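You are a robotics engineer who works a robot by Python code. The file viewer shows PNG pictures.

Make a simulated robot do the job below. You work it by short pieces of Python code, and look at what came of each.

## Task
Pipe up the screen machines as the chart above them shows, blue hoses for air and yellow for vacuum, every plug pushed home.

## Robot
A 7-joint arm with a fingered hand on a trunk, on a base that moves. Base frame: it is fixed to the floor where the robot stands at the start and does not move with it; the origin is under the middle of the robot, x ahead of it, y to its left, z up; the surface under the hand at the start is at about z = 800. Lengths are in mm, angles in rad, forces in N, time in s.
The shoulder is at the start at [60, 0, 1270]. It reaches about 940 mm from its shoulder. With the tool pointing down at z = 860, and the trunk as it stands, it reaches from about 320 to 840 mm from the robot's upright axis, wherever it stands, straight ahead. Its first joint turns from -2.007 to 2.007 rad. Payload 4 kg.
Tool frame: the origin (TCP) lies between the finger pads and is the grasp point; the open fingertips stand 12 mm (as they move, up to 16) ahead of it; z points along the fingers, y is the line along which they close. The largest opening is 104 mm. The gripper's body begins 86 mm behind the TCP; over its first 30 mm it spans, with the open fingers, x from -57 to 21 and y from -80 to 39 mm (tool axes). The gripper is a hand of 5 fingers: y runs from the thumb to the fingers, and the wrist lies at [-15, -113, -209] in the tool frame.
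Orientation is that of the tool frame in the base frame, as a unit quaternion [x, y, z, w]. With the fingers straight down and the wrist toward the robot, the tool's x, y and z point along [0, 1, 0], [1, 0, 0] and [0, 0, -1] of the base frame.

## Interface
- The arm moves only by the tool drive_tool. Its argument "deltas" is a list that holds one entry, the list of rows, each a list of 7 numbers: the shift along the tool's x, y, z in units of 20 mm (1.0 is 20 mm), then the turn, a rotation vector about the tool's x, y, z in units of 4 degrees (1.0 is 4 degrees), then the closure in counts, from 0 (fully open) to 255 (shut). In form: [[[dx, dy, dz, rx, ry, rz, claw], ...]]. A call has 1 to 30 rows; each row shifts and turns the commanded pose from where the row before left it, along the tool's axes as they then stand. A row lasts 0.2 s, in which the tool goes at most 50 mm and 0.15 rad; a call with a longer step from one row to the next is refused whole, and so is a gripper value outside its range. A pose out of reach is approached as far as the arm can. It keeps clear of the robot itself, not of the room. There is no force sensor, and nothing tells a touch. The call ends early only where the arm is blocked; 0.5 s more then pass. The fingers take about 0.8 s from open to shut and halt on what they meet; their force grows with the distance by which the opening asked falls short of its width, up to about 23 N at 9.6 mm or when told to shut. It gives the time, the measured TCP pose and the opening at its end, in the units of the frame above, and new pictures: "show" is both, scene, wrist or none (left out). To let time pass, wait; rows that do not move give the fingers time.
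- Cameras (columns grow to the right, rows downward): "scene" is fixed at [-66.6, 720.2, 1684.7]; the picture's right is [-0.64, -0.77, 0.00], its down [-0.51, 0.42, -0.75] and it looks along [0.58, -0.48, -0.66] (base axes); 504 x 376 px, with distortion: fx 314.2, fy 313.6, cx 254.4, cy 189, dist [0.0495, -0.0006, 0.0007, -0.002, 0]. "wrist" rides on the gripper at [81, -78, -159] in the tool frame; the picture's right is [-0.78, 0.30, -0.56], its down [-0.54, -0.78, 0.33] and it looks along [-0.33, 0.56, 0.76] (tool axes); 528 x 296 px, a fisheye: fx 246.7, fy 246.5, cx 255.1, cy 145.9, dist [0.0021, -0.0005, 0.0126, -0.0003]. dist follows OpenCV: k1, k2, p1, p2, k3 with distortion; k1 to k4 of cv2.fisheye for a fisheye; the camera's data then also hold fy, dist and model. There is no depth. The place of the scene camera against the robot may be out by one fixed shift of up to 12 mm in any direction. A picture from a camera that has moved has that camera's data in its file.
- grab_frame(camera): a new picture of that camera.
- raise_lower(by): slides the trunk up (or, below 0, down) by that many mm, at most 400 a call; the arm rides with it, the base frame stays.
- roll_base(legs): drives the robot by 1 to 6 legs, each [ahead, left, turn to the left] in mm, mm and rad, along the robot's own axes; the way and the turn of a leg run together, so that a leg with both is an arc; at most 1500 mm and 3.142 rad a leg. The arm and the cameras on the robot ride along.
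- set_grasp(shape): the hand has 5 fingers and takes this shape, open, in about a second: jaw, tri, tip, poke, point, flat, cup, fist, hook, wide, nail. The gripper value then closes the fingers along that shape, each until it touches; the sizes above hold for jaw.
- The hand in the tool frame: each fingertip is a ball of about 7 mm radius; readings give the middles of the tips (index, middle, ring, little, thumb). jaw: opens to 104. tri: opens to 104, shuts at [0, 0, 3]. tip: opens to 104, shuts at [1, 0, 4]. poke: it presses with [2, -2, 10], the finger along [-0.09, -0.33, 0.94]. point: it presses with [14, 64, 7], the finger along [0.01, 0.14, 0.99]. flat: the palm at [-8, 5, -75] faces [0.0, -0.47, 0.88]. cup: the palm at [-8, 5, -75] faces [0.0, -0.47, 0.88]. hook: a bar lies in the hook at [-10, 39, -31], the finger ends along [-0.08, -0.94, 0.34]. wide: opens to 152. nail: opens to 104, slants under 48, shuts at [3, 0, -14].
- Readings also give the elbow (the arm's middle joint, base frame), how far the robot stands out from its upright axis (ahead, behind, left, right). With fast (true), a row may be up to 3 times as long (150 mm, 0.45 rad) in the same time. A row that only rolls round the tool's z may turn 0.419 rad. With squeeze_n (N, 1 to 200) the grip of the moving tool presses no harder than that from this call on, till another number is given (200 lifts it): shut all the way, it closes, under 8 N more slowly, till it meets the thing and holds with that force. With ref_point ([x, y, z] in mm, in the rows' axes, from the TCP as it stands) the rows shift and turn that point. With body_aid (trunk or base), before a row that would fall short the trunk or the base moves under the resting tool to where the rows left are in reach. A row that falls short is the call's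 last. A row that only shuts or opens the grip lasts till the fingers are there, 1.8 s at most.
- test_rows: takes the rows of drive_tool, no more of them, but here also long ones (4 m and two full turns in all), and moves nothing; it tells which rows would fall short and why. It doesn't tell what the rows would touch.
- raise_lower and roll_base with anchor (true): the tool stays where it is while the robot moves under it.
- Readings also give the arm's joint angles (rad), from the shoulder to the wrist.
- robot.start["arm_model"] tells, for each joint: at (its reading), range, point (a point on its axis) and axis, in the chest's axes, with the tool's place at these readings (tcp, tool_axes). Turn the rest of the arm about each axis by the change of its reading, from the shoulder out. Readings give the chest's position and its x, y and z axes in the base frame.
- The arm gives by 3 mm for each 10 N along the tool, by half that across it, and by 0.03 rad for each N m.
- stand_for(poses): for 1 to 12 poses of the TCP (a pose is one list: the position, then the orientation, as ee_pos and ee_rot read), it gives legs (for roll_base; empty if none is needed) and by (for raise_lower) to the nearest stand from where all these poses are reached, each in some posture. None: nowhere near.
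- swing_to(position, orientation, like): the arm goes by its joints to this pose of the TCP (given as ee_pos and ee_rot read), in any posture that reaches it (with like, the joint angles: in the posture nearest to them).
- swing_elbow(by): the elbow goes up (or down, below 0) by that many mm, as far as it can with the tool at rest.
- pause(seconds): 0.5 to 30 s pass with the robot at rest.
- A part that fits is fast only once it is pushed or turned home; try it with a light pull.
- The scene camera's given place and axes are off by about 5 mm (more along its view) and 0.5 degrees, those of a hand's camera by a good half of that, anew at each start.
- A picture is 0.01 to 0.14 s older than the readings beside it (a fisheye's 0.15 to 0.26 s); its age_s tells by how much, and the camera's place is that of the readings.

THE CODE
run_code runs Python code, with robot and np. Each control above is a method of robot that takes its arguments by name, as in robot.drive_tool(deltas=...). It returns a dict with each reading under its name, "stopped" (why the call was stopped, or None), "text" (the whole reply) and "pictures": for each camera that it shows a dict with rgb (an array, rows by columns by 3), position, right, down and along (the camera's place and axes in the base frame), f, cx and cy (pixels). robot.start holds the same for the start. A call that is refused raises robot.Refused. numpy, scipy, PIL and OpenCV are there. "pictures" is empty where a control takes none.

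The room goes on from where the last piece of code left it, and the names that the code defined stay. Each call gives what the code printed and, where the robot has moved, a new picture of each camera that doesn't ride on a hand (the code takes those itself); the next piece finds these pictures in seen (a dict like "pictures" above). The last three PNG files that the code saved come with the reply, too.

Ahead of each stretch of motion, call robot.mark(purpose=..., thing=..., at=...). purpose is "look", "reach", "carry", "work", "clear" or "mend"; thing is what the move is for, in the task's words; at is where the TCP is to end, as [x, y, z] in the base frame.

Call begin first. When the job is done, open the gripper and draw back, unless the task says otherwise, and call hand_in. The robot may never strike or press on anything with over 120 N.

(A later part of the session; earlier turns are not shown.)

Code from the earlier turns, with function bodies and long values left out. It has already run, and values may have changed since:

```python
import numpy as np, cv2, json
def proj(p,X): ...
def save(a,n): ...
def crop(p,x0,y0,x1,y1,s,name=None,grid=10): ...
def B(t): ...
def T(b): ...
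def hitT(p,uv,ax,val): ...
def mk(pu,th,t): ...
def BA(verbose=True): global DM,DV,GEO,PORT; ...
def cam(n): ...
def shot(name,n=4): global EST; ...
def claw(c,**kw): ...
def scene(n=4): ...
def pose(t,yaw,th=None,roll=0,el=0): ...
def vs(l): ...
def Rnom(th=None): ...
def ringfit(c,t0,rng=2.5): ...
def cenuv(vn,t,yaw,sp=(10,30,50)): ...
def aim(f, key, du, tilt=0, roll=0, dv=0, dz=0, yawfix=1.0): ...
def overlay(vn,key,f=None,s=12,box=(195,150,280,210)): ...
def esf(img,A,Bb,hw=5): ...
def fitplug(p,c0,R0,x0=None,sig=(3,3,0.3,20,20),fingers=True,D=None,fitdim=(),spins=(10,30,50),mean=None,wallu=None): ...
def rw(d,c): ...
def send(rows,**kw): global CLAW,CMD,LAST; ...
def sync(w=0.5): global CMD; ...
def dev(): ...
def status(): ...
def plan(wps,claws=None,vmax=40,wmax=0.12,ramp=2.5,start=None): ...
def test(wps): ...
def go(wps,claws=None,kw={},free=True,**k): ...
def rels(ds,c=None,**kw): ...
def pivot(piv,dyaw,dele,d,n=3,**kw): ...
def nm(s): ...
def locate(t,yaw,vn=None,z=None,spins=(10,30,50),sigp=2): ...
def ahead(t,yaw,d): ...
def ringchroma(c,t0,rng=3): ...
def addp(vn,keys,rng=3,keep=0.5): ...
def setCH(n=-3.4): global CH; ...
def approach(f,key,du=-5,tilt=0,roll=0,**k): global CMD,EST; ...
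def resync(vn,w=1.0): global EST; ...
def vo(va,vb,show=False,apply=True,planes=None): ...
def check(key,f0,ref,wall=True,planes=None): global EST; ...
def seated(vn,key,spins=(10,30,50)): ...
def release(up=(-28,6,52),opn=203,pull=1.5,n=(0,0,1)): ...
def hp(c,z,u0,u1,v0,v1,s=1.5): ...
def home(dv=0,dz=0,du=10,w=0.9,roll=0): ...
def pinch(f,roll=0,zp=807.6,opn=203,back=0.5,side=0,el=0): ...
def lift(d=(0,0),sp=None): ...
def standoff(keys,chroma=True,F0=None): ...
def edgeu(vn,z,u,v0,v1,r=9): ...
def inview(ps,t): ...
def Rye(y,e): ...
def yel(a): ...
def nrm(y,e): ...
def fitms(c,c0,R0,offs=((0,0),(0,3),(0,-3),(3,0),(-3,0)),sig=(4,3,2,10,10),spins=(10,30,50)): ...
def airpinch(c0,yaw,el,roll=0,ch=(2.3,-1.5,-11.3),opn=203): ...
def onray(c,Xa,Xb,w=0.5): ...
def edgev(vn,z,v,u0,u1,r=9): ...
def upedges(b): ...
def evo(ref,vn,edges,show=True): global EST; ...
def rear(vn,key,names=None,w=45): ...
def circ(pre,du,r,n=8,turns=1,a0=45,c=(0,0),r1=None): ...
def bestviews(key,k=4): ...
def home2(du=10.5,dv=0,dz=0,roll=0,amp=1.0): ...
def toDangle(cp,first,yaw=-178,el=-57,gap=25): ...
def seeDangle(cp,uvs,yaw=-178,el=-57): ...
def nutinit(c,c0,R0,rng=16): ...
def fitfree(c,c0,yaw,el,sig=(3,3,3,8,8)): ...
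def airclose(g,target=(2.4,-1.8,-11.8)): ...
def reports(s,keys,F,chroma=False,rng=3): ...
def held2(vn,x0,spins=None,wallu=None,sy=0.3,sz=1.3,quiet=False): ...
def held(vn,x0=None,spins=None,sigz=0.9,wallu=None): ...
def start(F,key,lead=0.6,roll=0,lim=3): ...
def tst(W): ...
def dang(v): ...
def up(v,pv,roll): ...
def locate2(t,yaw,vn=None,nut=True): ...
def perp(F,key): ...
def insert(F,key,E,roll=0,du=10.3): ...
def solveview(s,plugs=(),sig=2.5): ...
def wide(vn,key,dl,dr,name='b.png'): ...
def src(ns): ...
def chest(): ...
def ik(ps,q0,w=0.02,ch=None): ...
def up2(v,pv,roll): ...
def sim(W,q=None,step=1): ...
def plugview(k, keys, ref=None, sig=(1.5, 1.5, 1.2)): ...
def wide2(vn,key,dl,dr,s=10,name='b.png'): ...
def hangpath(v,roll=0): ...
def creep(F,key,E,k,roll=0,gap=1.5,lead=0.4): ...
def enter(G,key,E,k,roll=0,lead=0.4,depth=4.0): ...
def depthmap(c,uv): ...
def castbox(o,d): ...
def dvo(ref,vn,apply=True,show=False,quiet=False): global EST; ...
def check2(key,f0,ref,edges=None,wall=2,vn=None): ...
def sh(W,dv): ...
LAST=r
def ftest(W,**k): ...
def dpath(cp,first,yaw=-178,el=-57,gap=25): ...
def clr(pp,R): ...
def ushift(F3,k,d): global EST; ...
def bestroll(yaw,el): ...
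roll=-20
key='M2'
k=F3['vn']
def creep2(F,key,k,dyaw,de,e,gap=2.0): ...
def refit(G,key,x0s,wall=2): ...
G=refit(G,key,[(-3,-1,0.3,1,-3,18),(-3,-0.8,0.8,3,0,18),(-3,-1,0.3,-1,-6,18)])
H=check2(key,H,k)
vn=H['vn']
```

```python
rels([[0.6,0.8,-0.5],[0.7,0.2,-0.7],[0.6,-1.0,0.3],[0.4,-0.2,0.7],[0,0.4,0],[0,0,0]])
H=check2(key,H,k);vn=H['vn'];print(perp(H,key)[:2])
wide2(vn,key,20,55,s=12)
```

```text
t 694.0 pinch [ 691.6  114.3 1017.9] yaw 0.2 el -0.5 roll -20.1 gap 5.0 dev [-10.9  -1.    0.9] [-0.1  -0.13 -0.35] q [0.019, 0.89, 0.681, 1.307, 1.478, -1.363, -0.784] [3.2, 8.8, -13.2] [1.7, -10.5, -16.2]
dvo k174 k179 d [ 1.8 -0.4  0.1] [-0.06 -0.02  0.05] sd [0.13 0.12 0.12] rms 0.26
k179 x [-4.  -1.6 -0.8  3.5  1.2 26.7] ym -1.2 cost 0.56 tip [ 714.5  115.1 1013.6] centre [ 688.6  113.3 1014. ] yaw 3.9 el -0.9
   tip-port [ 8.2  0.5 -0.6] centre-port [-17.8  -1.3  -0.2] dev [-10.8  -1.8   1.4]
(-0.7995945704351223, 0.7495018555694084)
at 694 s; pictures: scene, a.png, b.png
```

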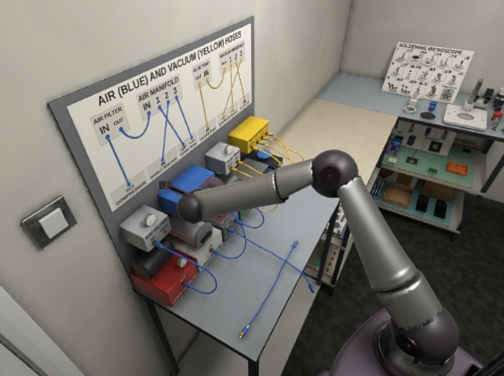

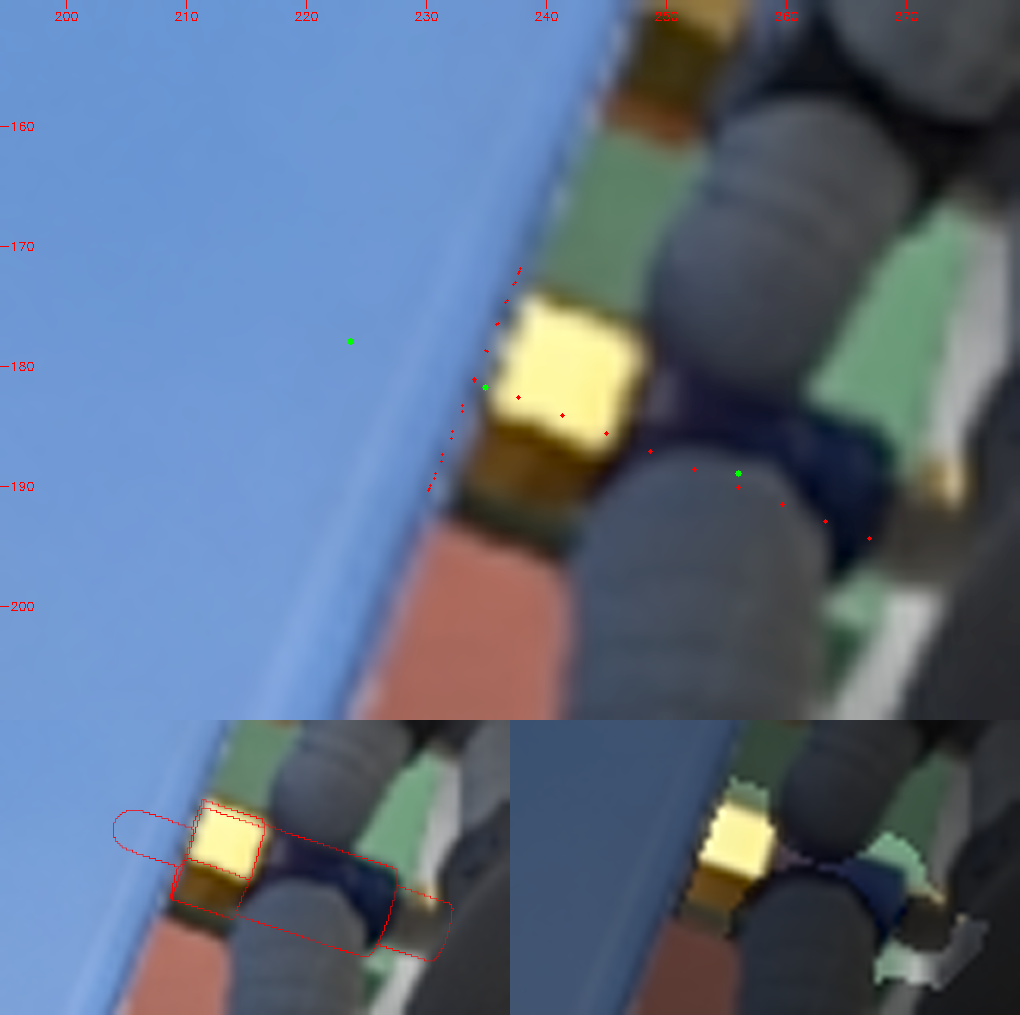

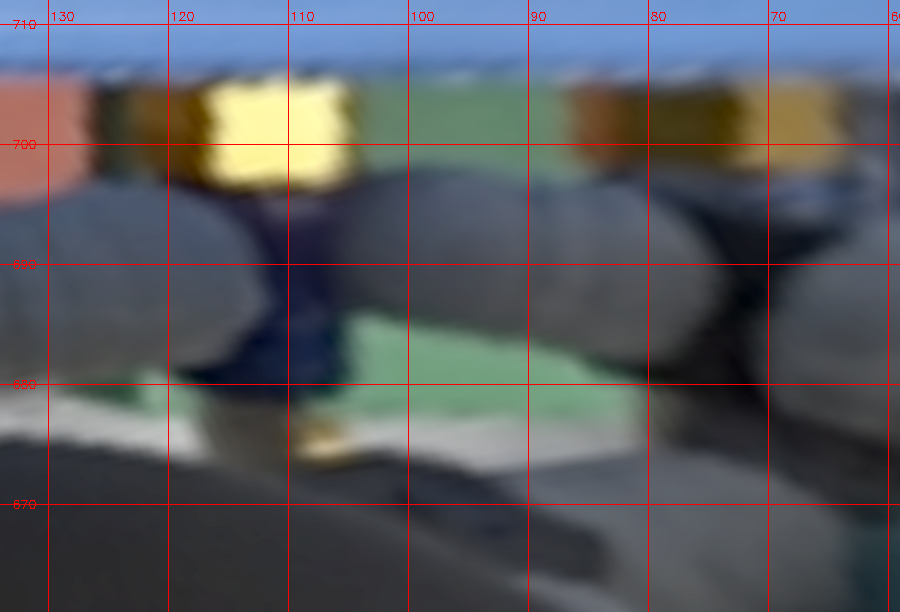

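```python
def prof(vn,key,v0,v1):
    c=cam(vn);t=T(PORT[key]);us=np.arange(t[0]-13,t[0]+1.1,0.5);from scipy.ndimage import map_coordinates
    P=np.array([[B([u,v,t[2]]) for v in np.linspace(v0,v1,7)] for u in us]);uv=proj(c,P.reshape(-1,3))
    R=map_coordinates(c['rgb'][...,0].astype(float),uv.T[::-1],order=1).reshape(len(us),7).mean(1);return us,R
for vv in ('k177','k178','k179'):
    for a,b in ((108,114),(67,71),(75,81)):
        us,R=prof(vv,key,a,b);print(vv,a,R.round(0).astype(int).tolist())
print(us)
rels([[0,0.9,-0.8],[0,0.6,-0.6],[0,0,0]])
H=check2(key,H,k);vn=H['vn'];print(perp(H,key)[:2])
wide2(vn,key,20,55,s=12)
for a,b in ((108,114),(67,71),(75,81)):
    us,R=prof(vn,key,a,b);print(vn,a,R.round(0).astype(int).tolist())
```

```text
k177 108 [42, 52, 87, 144, 209, 246, 253, 255, 255, 255, 255, 254, 254, 254, 255, 255, 252, 237, 196, 148, 122, 121, 121, 121, 126, 133, 127, 111, 83]
k177 67 [43, 52, 61, 68, 71, 72, 69, 66, 65, 75, 94, 109, 118, 123, 123, 123, 123, 123, 122, 120, 119, 120, 124, 132, 142, 146, 135, 111, 89]
k177 75 [33, 33, 35, 34, 31, 26, 22, 21, 24, 28, 33, 37, 37, 37, 37, 39, 41, 44, 46, 46, 44, 42, 41, 42, 46, 55, 65, 71, 70]
k178 108 [20, 25, 31, 34, 37, 50, 84, 137, 197, 237, 250, 252, 252, 253, 253, 253, 253, 253, 253, 253, 251, 239, 207, 162, 117, 92, 75, 68, 70]
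k178 67 [23, 32, 39, 41, 42, 47, 54, 60, 69, 80, 95, 108, 115, 117, 117, 116, 114, 112, 112, 111, 110, 110, 112, 118, 116, 104, 88, 75, 70]
k178 75 [38, 35, 33, 31, 30, 31, 32, 34, 35, 34, 34, 34, 35, 36, 37, 38, 39, 39, 38, 38, 38, 38, 40, 44, 49, 56, 59, 61, 66]
k179 108 [21, 26, 32, 37, 39, 46, 73, 122, 183, 232, 251, 254, 254, 255, 255, 255, 254, 255, 255, 255, 254, 245, 216, 169, 120, 89, 72, 68, 73]
k179 67 [19, 26, 34, 37, 39, 44, 50, 55, 63, 75, 92, 108, 115, 117, 118, 117, 116, 114, 113, 113, 112, 110, 107, 104, 97, 87, 77, 71, 70]
k179 75 [40, 36, 32, 30, 29, 29, 30, 33, 34, 35, 35, 35, 35, 36, 37, 39, 39, 39, 38, 37, 36, 37, 41, 51, 63, 74, 74, 71, 72]
[693.33994545 693.83994545 694.33994545 694.83994545 695.33994545 695.83994545 696.33994545 696.83994545 697.33994545 697.83994545 698.33994545 698.83994545 699.33994545 699.83994545 700.33994545
 700.83994545 701.33994545 701.83994545 702.33994545 702.83994545 703.33994545 703.83994545 704.33994545 704.83994545 705.33994545 705.83994545 706.33994545 706.83994545 707.33994545]
t 694.7 pinch [ 691.6  114.5 1017.8] yaw 0.1 el -0.4 roll -20.1 gap 5.1 dev [-10.8  -2.3   2.2] [-0.1  -0.27 -0.44] q [0.017, 0.892, 0.681, 1.306, 1.477, -1.367, -0.782] [3.2, 8.8, -13.2] [1.7, -10.5, -16.2]
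dvo k174 k180 d [ 2.1 -0.7  0.4] [-0.11  0.11  0.1 ] sd [0.13 0.12 0.12] rms 0.26
k180 x [-3.9 -1.3  0.1  4.   1.3 26.6] ym -1.2 cost 0.59 tip [ 714.7  116.  1014.4] centre [ 688.8  114.  1014.8] yaw 4.3 el -0.9
   tip-port [8.4 1.4 0.2] centre-port [-17.5  -0.6   0.6] dev [-10.7  -3.2   2.9]
(-0.8552978017255388, 0.8458040789583703)
k180 108 [24, 28, 33, 38, 39, 42, 58, 102, 165, 227, 252, 254, 255, 255, 255, 255, 255, 255, 255, 255, 254, 251, 233, 194, 144, 102, 79, 74, 80]
k180 67 [20, 28, 36, 40, 42, 47, 53, 57, 65, 79, 97, 114, 121, 125, 125, 125, 122, 120, 119, 119, 118, 117, 114, 110, 102, 89, 78, 73, 74]
k180 75 [45, 41, 38, 36, 34, 34, 35, 37, 38, 38, 38, 38, 38, 39, 40, 41, 41, 41, 40, 39, 39, 39, 43, 51, 60, 69, 70, 71, 76]
at 695 s; pictures: scene, a.png, b.png
```

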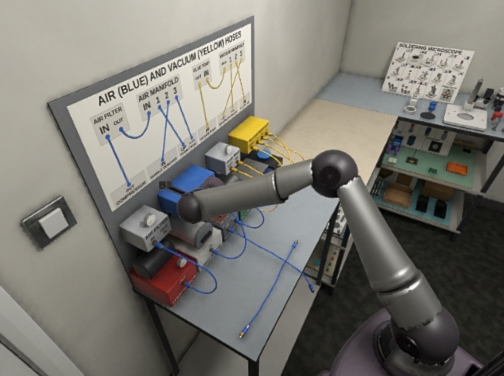

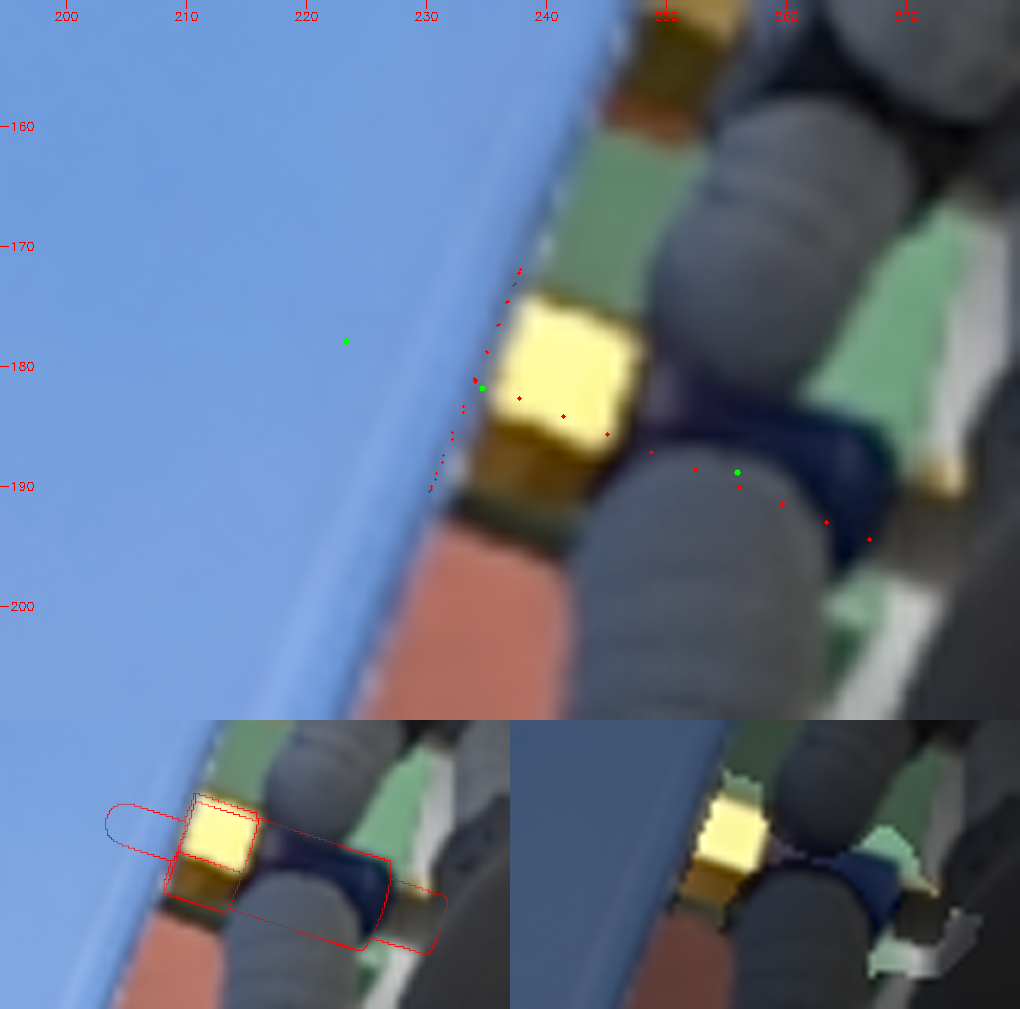

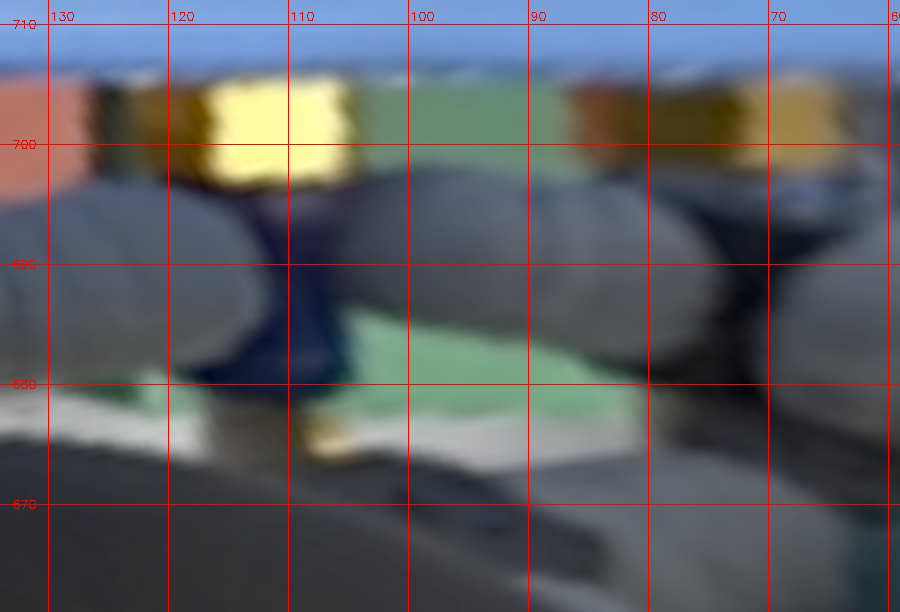

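```python
mk('clear','blue hose plug in air manifold 2',[656,133,1067])
d=dev()[0];print(d)
rels([[d[0]*0.5,d[1]*0.4,d[2]*0.4],[d[0]*0.5-2.0,d[1]*0.3,d[2]*0.3],[0,0,0]],c=255)
vp=nm('k');shot(vp);dvo(k,vp);wide2(vp,key,20,55,s=12,name='c.png')
for a,b in ((108,114),(67,71)):
    us,R=prof(vp,key,a,b);print(vp,a,R.round(0).astype(int).tolist())
```

```text
[-10.7  -3.2   2.9]
t 695.6 pinch [ 691.1  113.6 1016.4] yaw 0.5 el -0.3 roll -20.1 gap 4.9 dev [ 1.4 -1.  -1.3] [-0.08 -0.34 -0.05] q [0.03, 0.873, 0.684, 1.337, 1.477, -1.356, -0.77] [3.2, 8.8, -13.2] [1.7, -11.1, -15.3]
dvo k174 k181 d [2.  0.3 1.2] [-0.05  0.06  0.01] sd [0.13 0.12 0.11] rms 0.25
k181 108 [23, 26, 31, 36, 39, 44, 61, 104, 164, 224, 249, 254, 255, 255, 254, 255, 255, 255, 255, 255, 255, 253, 242, 216, 178, 148, 120, 91, 74]
k181 67 [24, 33, 41, 44, 46, 56, 65, 72, 80, 90, 103, 116, 122, 123, 121, 119, 118, 118, 118, 117, 115, 114, 116, 127, 142, 141, 126, 105, 84]
at 696 s; pictures: scene, c.png
```

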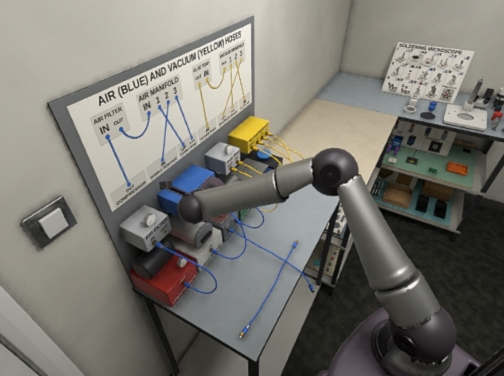

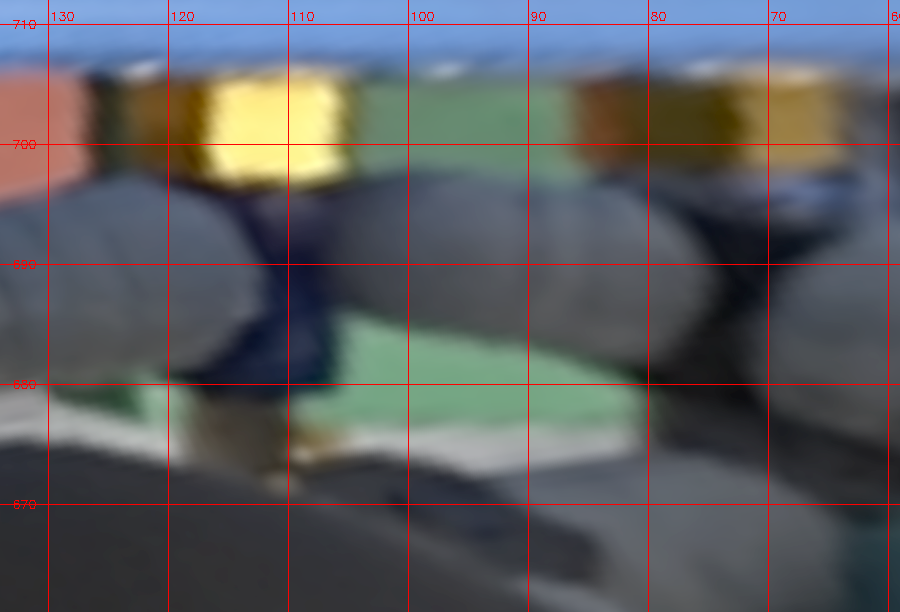

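```python
def letgo(up,n,opn=208,back=1.4):
    n=np.array(n,float);e=np.array(up,float)-10*n
    rels([[back,0,0],[0,0,0],10*n+[-1,0,0],e*0.35,e*0.45,e*0.2],c=opn);sync(0.7)
letgo((-34,18,50),(0,0.34,0.94))
vn=nm('r');p=shot(vn,6);crop(p,0,0,528,296,3,'b.png',grid=20)
solveview(vn,['UP','M3','TOUT','TIN'])
g1=seated(vn,'M2');g2=seated(vn,'M3');wide2(vn,key,25,55,s=12,name='a.png')
```

```text
t 697.4 pinch [ 656.2  132.1 1066.6] yaw 0.6 el -0.4 roll -20.0 gap 20.0 dev [ 0.  -0.4 -1.1] [ 0.03 -0.22  0.06] q [0.061, 0.726, 0.735, 1.442, 1.555, -1.398, -0.796] [2.5, 17.0, -14.4] [1.9, -18.1, -15.2]
r182 UP centre-port [-18.2   0.8  -0. ] [-1.2  0.8 -0.  -2.2  0.4 14.9] cost 0.35
r182 M3 centre-port [-18.5  -1.9   0.2] [-1.5 -1.9  0.2 -1.4 -0.1 25.1] cost 0.33
r182 TOUT centre-port [-19.4  -2.6   0.1] [ -2.4  -2.6   0.1  -1.2   1.3 -10.8] cost 0.69
r182 TIN centre-port [-19.4  -3.6  -0. ] [-2.4 -3.6 -0.   1.5 -0.5 34.3] cost 0.78
view shift [ 1.5 -0.9 -2.3] [-0.03  0.05  0.07] res [ 1.7 -0.8 -0.1  1.  -0.8 -0.5 -0.8 -0.2] sd [0.5 0.8 0.8]
r182 M2 centre-port [-17.8   0.    0.1] [-0.8  0.   0.1 -2.2 -0.6  1.4] cost 0.37
r182 M3 centre-port [-17.3  -0.5   0.1] [-0.3 -0.5  0.1 -0.8 -0.1 25.2] cost 0.32
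at 697 s; pictures: scene, b.png, a.png
```

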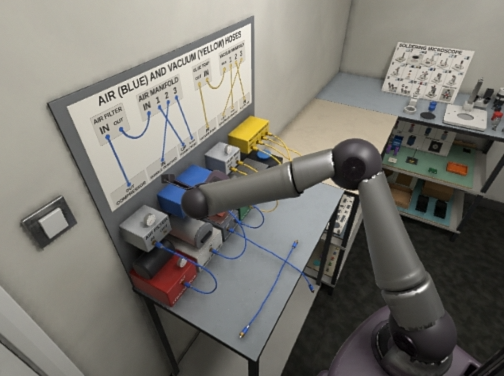

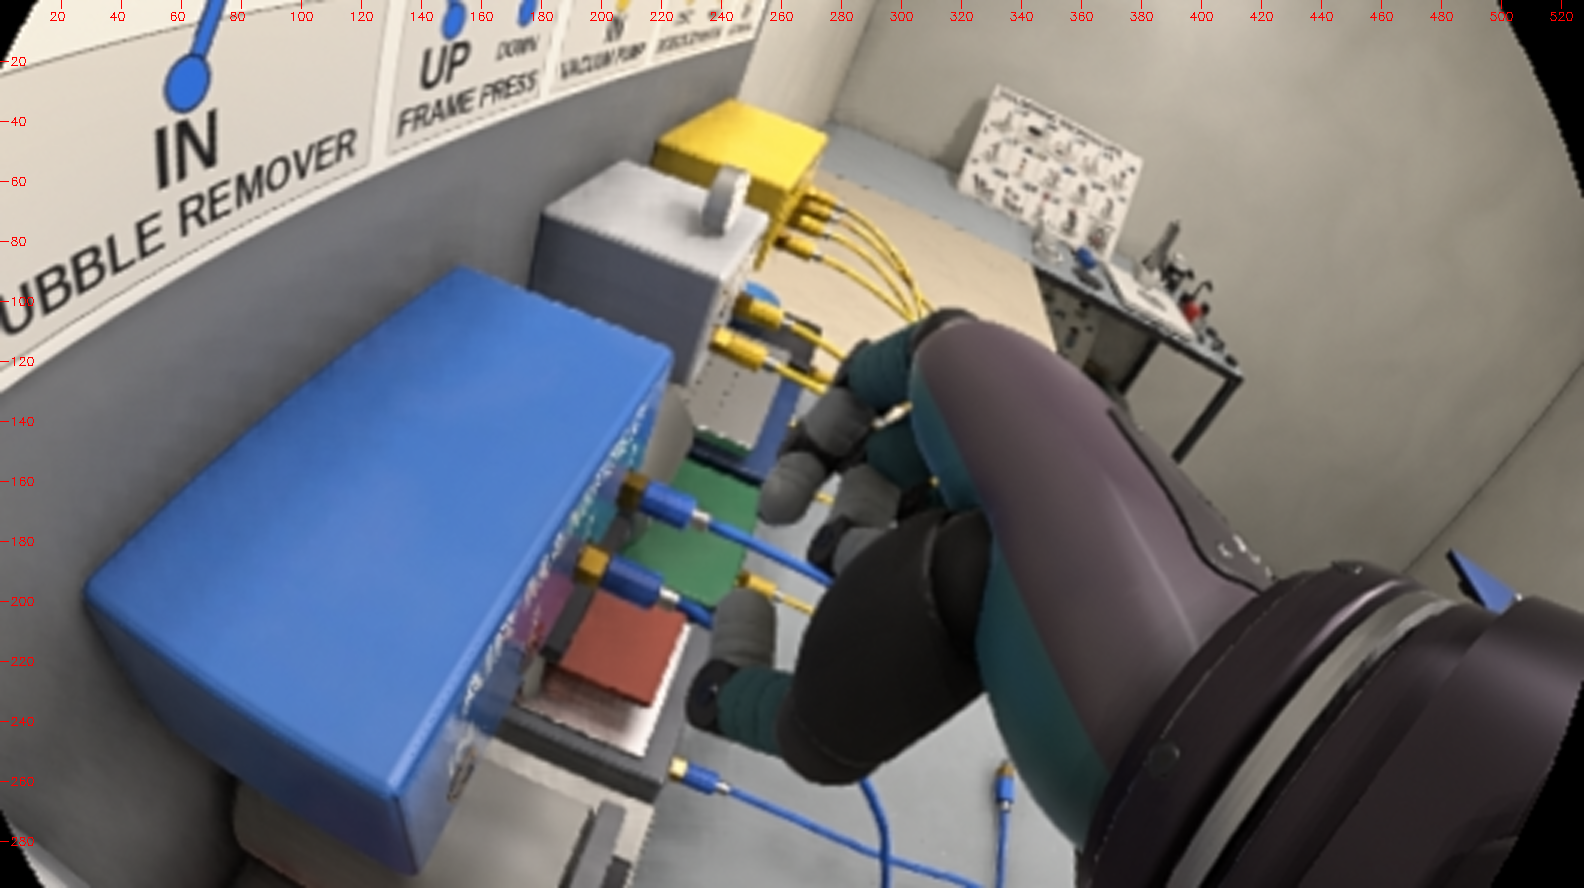

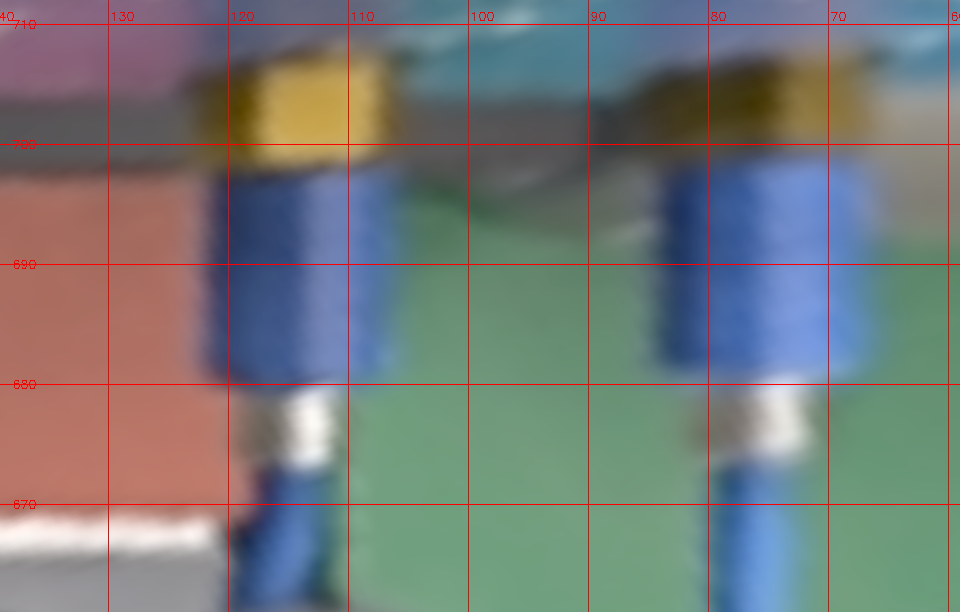

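```python
p=scene(8);crop(p,270,235,330,315,12,'a.png',grid=5)
for vv in ('h170',):
    c1=cam(vv);print(vv,proj(c1,B([317,91,745])))
cp=np.array([317,91,745.]);v=cp[1];el0=-62
first=[pose([585,132,1068],-10,el=-4,roll=-13),pose([472,v+18,985],-46,el=-8,roll=-4)]
W=first+[pose([420,v+10,905],-80,el=-8),pose([366,v+8,862],-125,el=-15),pose([cp[0]-2,v+2,cp[2]+76],-158,el=-40),pose(cp+26*nrm(-176,el0),-176,el=el0)]
print(ftest(W,vmax=36,wmax=0.14),len(plan(W,vmax=36,wmax=0.14)[0]))
```

```text
h170 [190.49003246 320.51402633]
ok 28
at 697 s; pictures: scene, a.png
```

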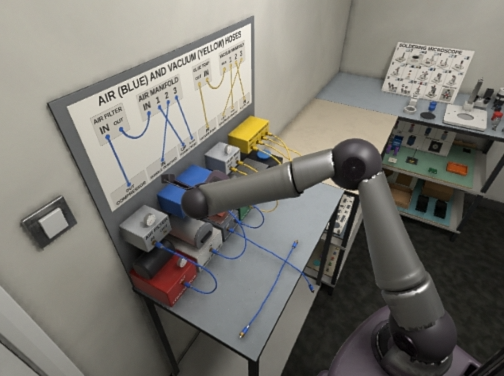

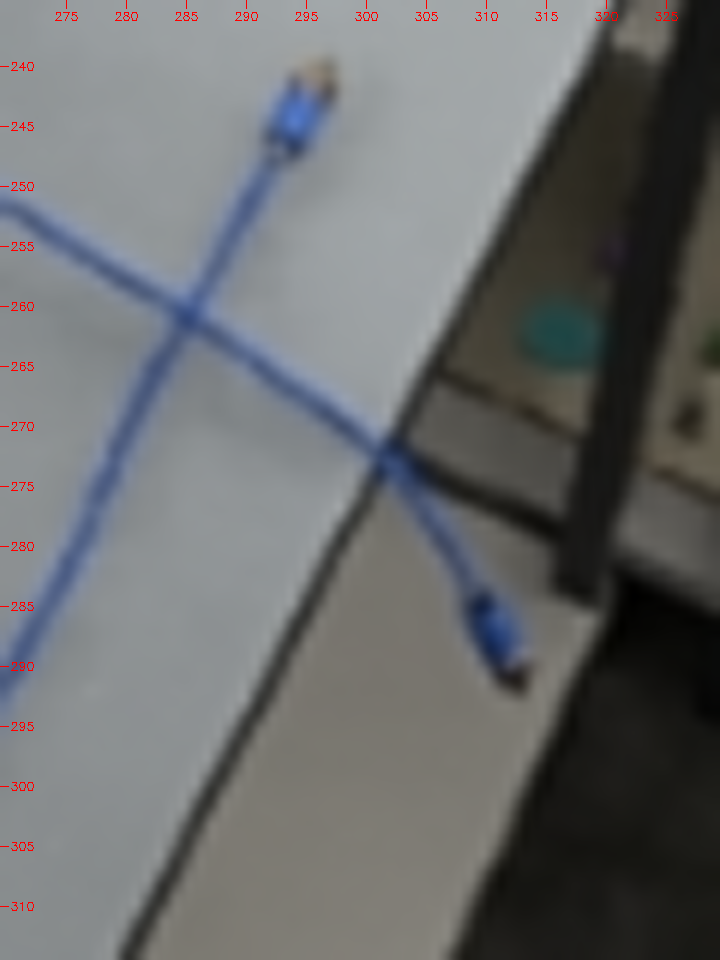

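```python
mk('reach','blue frame press UP hose, loose plug',cp)
go(W,[203]*len(W),vmax=36,wmax=0.14)
vn=nm('h');c=shot(vn,6);f2=fitfree(c,B(cp),-178,-62);crop(c,0,0,528,296,3,'b.png',grid=20)
```

```text
t 704.1 pinch [293.5  90.  757.5] yaw -176.3 el -62.0 roll 0.0 gap 21.4 dev [-0.6  0.6  0.3] [-0.04  0.02 -0.42] q [1.724, 1.536, 1.031, 2.044, 2.443, -0.782, 0.557] [3.7, 17.4, -14.3] [1.9, -18.1, -15.2]
init 0.29 [ 6 -3] fit [314.9  93.5 750.8] [-177.7  -61. ] cost 0.10 [0.1 0.4 0.7 0.9 1.5 5.5]
at 704 s; pictures: scene, a.png, b.png
```

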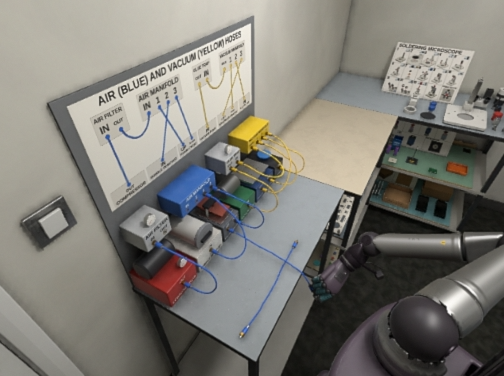

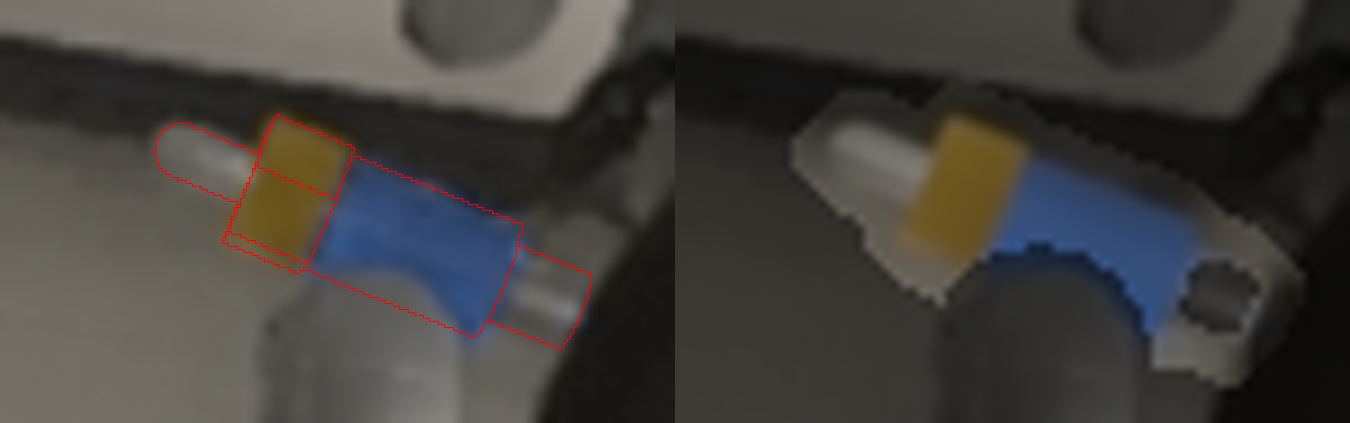

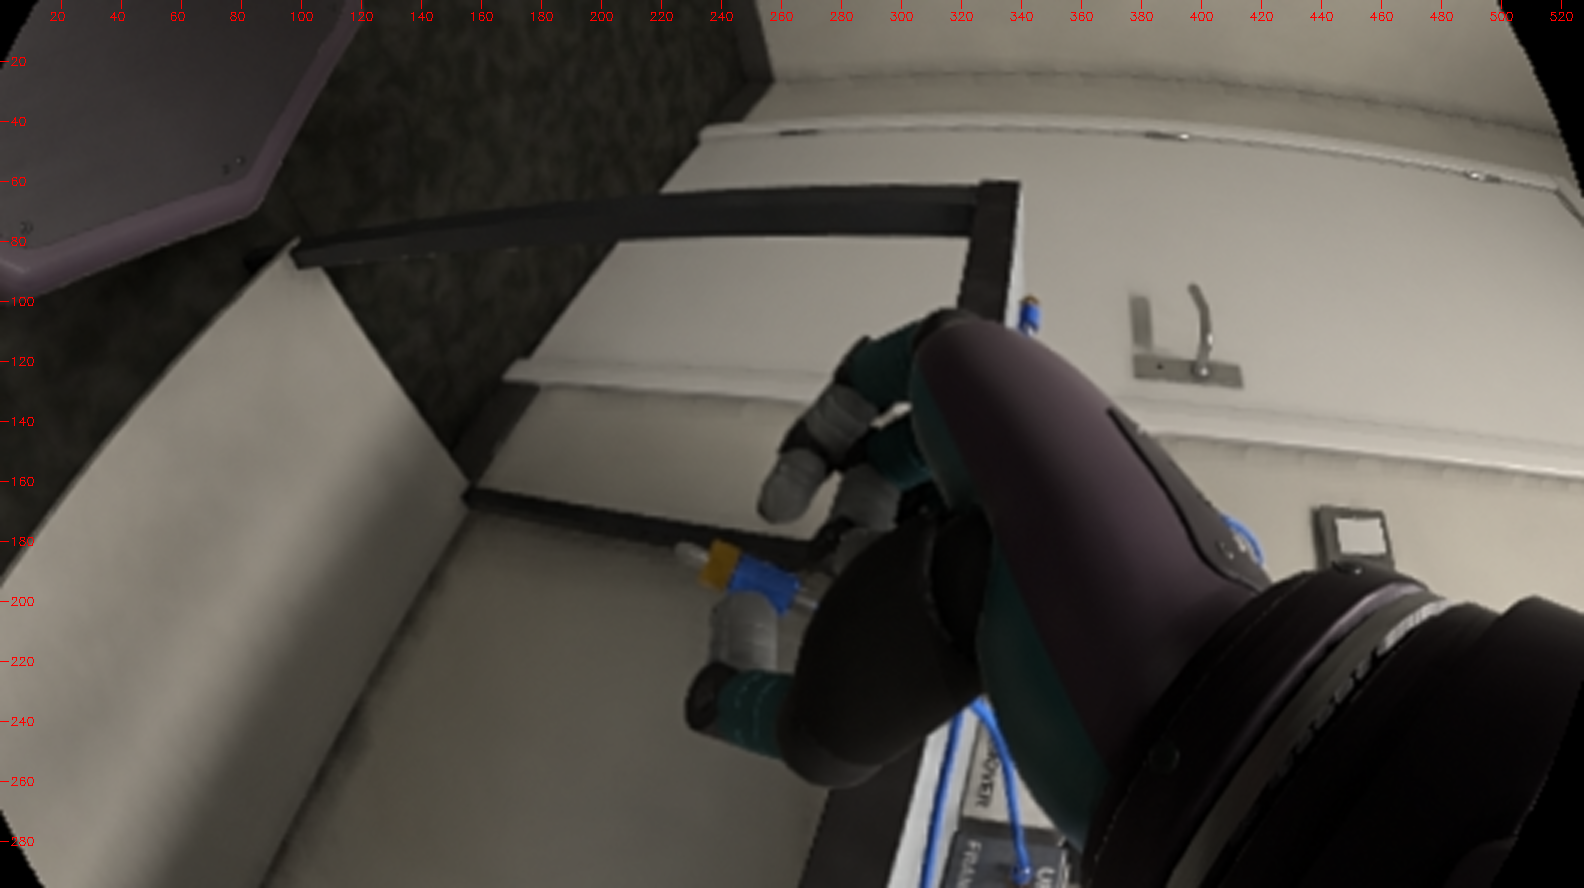

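```python
airpinch(f2['c'],-179,-62,ch=(2.3,-1.5,-11.3))
vn=nm('g');c=shot(vn,6);g=fitfree(c,f2['c'],-178,-61)
tp,tR=c['tool2'];print((tR.T@(g['c']-tp)).round(1),(Rnom().T@tR.T@g['a']).round(2))
```

```text
t 705.3 pinch [312.7  95.4 750.9] yaw -179.3 el -62.1 roll -0.3 gap 21.4 dev [-0.3 -0.  -1.8] [ 0.29 -0.1   0.21] q [1.679, 1.557, 1.023, 2.042, 2.436, -0.709, 0.602] [3.7, 17.4, -14.3] [1.9, -18.1, -15.2]
init 0.31 [-1  0] fit [314.3  92.3 750.3] [-178.4  -61.9] cost 0.11 [0.1 0.2 0.5 0.6 1.1 3.3]
[  2.5  -2.9 -12.5] [1.   0.01 0.  ]
at 705 s; pictures: scene, a.png
```

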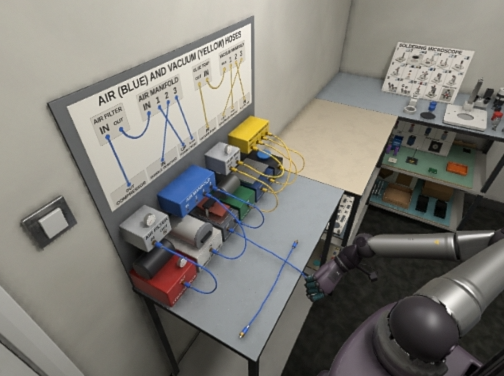

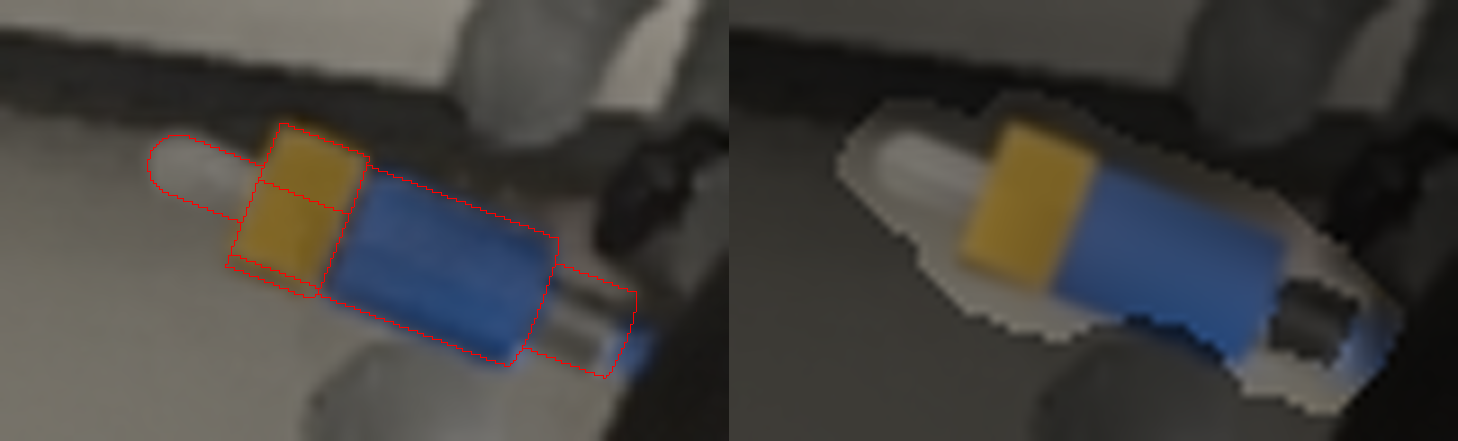

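```python
F=airclose(g,target=(2.6,-2.3,-12.2))
sync(1.0);v=93;key='M1';pv=T(PORT[key])[1];roll=-20
W=up2(v,pv,roll)[:4]+[pose([520,v+30,1034],-45,roll=roll*.4),pose([585,pv-2,1029],-10,el=-2,roll=roll*.9),pose([630,pv-2,1018],-1,el=-3,roll=roll)]
W[0]=pose([317,v,785],-174,el=-50)
print(ftest(W,vmax=31,wmax=0.145,ramp=3),len(plan(W,vmax=31,wmax=0.145,ramp=3)[0]))
```

```text
shift [-0.2 -0.6  0.3]
t 707.0 pinch [312.7  95.3 750.8] yaw -179.4 el -62.4 roll -0.3 gap 7.1 dev [-0.2 -0.1 -1.9] [ 0.36 -0.37  0.26] q [1.679, 1.557, 1.023, 2.04, 2.436, -0.709, 0.602] [3.7, 8.4, -13.9] [3.5, -12.8, -14.5]
c185 x [ 0.1  0.2  0.1  1.5  3.6 46. ] ym 0.2 cost 0.12 tip [302.6  91.6 726.9] centre [316.   92.5 749.1] yaw -176.3 el -58.7
ok 28
at 707 s; pictures: scene, a.png
```

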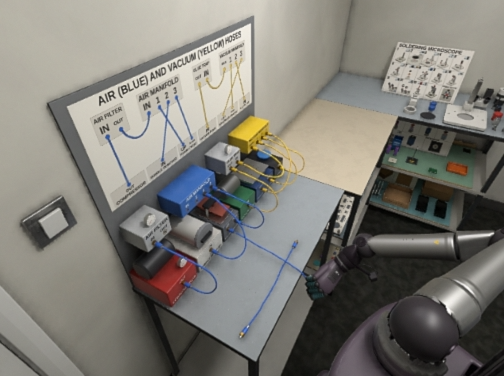

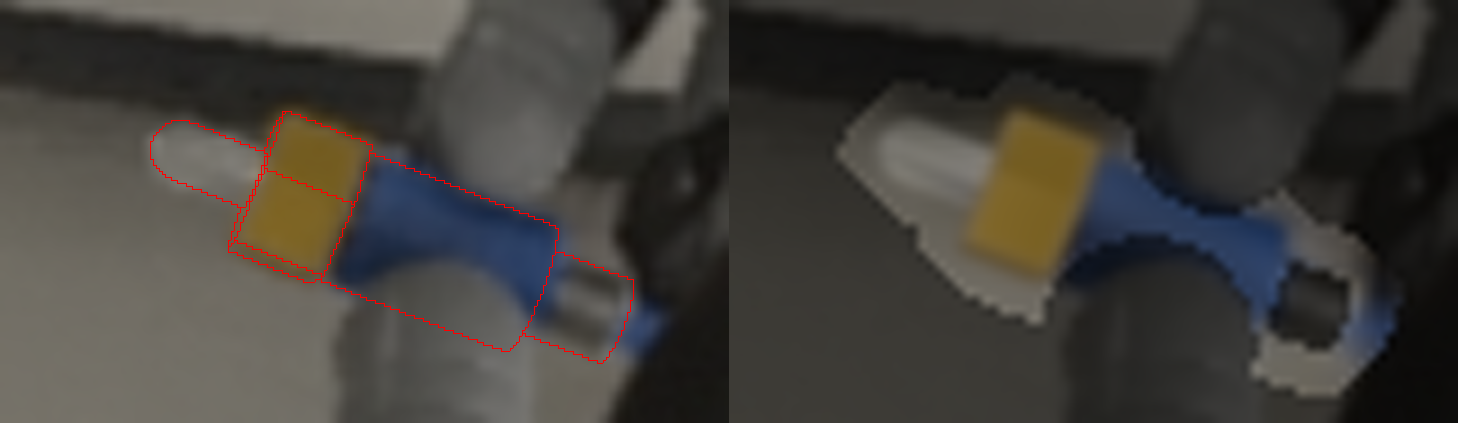

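```python
mk('carry','blue hose plug to air manifold 1',[630,pv-2,1018])
claw(255,squeeze_n=20)
assert LAST['finger_gap']>3
go(W,[255]*len(W),kw=dict(squeeze_n=20),vmax=31,wmax=0.145,ramp=3)
print(LAST['finger_gap'])
s=nm('s');p=shot(s,6);crop(p,0,0,528,296,3,'b.png',grid=20)
k_=addp(s,['MIN','M1'],rng=4,keep=0.85)
solveview(s,['M2','M3','UP','DOWN','TOUT'])
F2=held(s,F['x'],spins=(10,30,50));save(vs([F2['img'],k_]),'a.png');resync(s)
```

```text
t 707.9 pinch [312.7  95.5 750.7] yaw -179.4 el -62.4 roll -0.3 gap 4.8 dev [-0.8 -0.2 -0.8] [ 0.04 -0.03  0.05] q [1.681, 1.557, 1.023, 2.04, 2.436, -0.709, 0.602] [3.5, 7.8, -12.9] [1.9, -13.4, -14.7]
t 714.7 pinch [ 629.1  152.8 1019.1] yaw -1.2 el -3.4 roll -20.2 gap 3.8 dev [-0.9  2.1  1.1] [-0.28  0.4  -0.18] q [0.033, 0.771, 0.737, 1.539, 1.546, -1.461, -0.684] [3.5, 7.8, -12.9] [1.2, -12.3, -15.3]
3.8
s186 MIN 0.57 [ 2.2 -0.6]; M1 0.90 [ 2.3 -0.2]
s186 M2 centre-port [-18.9  -0.9   0.2] [-1.9 -0.9  0.2 -2.3  0.5 -0.3] cost 0.38
s186 M3 centre-port [-18.3  -2.1   0.1] [-1.3 -2.1  0.1  0.1  0.4 28.5] cost 0.42
s186 UP centre-port [-17.9   0.2  -0. ] [-0.9  0.2 -0.  -1.4  0.4 15.7] cost 0.26
s186 DOWN centre-port [-17.7   0.1   0. ] [-0.7  0.1  0.  -1.3  0.3 31.3] cost 0.16
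s186 TOUT centre-port [-19.3  -0.5   0.1] [-2.3 -0.5  0.1 -1.4  1.1 -1.3] cost 0.83
view shift [ 1.3  0.5 -0.5] [-0.07  0.09  0.03] res [-0.2  0.4 -0.9 -0.5 -0.2  1.3  1.2 -0.8  1.4 -0.3 -0.8 -0.8] sd [0.4 0.5 0.5]
s186 x [ 0.3  0.3  0.7  1.9  7.2 42.1] ym 0.3 cost 0.54 tip [ 657.   157.  1015.7] centre [ 631.1  155.5 1014.5] yaw 3.2 el 2.6
at 715 s; pictures: scene, b.png, a.png
```

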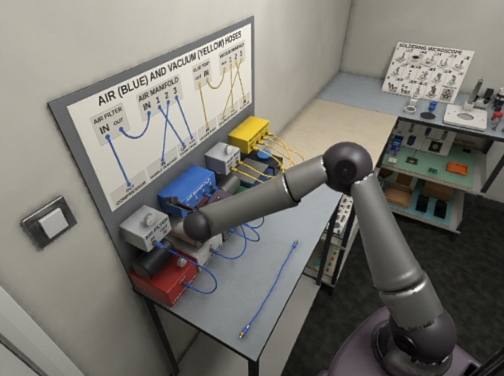

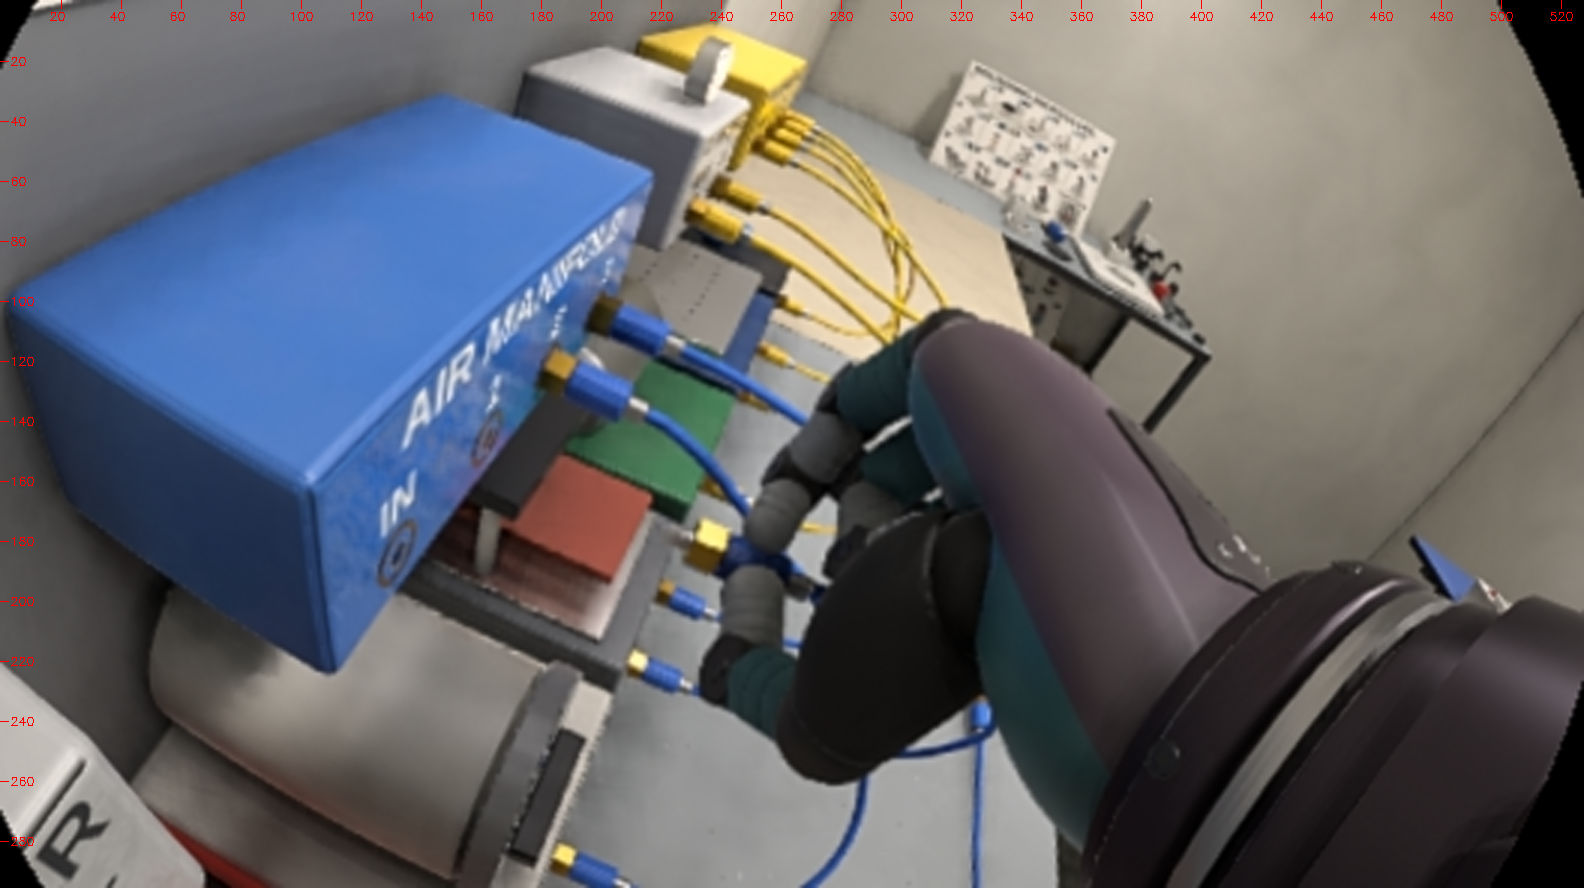

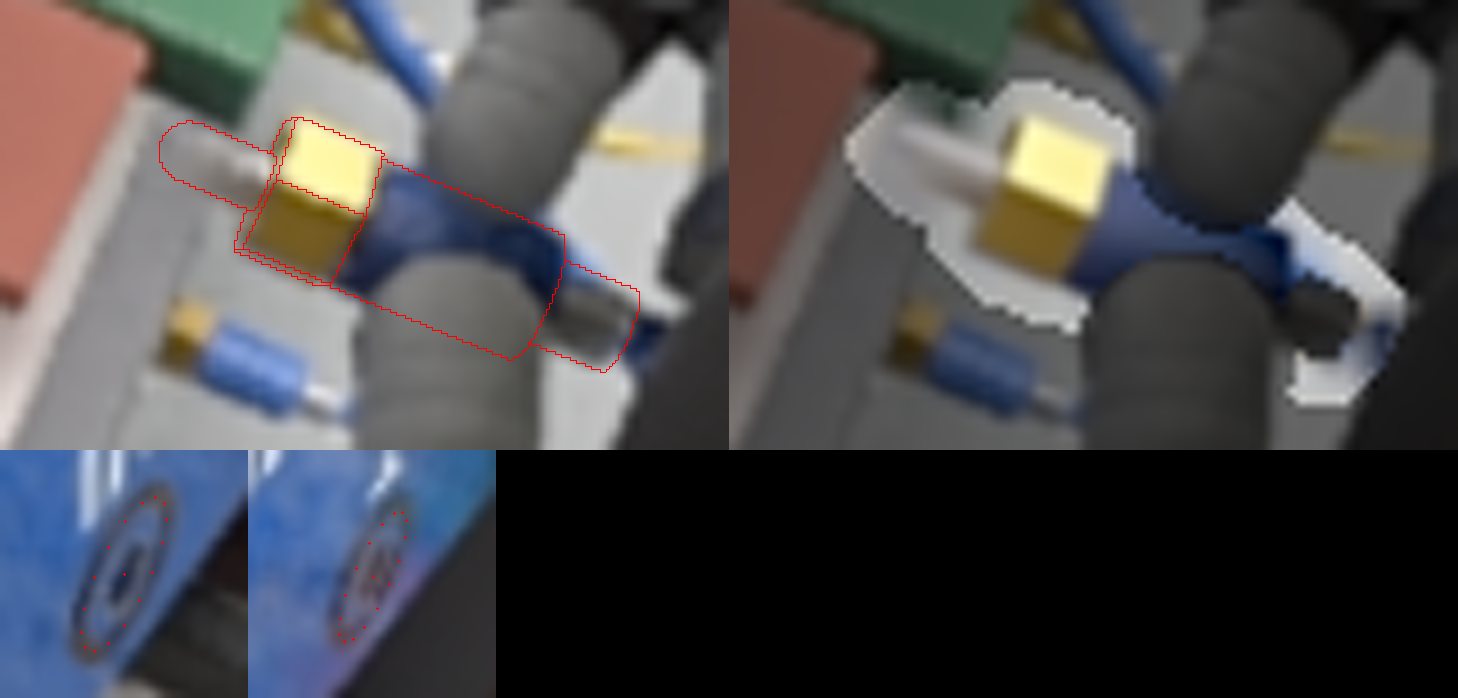

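```python
ps_=scene(8);crop(ps_,195,185,290,275,12,'a.png',grid=5)
c=cam(s)
for uv in [(216,137),(226,143),(235,152),(243,162),(248,168)]:
    print(uv,[hitT(c,uv,2,z).round(0).tolist() for z in (1014,1005,995,985)])
c=cam('r182');print('r182')
for uv in [(226,200),(232,204),(237,207.5)]:
    print(uv,[hitT(c,uv,2,z).round(0).tolist() for z in (1014,1005)])
tp,tR=cam(s)['tool2'];print([T(tp+tR@np.array(t)).round(0).tolist() for t in LAST['fingertips']])
```

```text
(216, 137) [[673.0, 114.0, 1014.0], [674.0, 102.0, 1005.0], [675.0, 89.0, 995.0], [677.0, 76.0, 985.0]]
(226, 143) [[663.0, 116.0, 1014.0], [663.0, 104.0, 1005.0], [664.0, 92.0, 995.0], [664.0, 79.0, 985.0]]
(235, 152) [[652.0, 122.0, 1014.0], [652.0, 111.0, 1005.0], [652.0, 99.0, 995.0], [652.0, 87.0, 985.0]]
(243, 162) [[643.0, 130.0, 1014.0], [642.0, 119.0, 1005.0], [641.0, 108.0, 995.0], [640.0, 96.0, 985.0]]
(248, 168) [[637.0, 134.0, 1014.0], [636.0, 124.0, 1005.0], [635.0, 113.0, 995.0], [634.0, 101.0, 985.0]]
r182
(226, 200) [[673.0, 114.0, 1014.0], [673.0, 106.0, 1005.0]]
(232, 204) [[666.0, 116.0, 1014.0], [666.0, 108.0, 1005.0]]
(237, 207.5) [[661.0, 117.0, 1014.0], [660.0, 110.0, 1005.0]]
[[631.0, 146.0, 1020.0], [606.0, 170.0, 1055.0], [588.0, 171.0, 1055.0], [575.0, 173.0, 1054.0], [628.0, 166.0, 1015.0]]
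at 715 s; pictures: a.png
```

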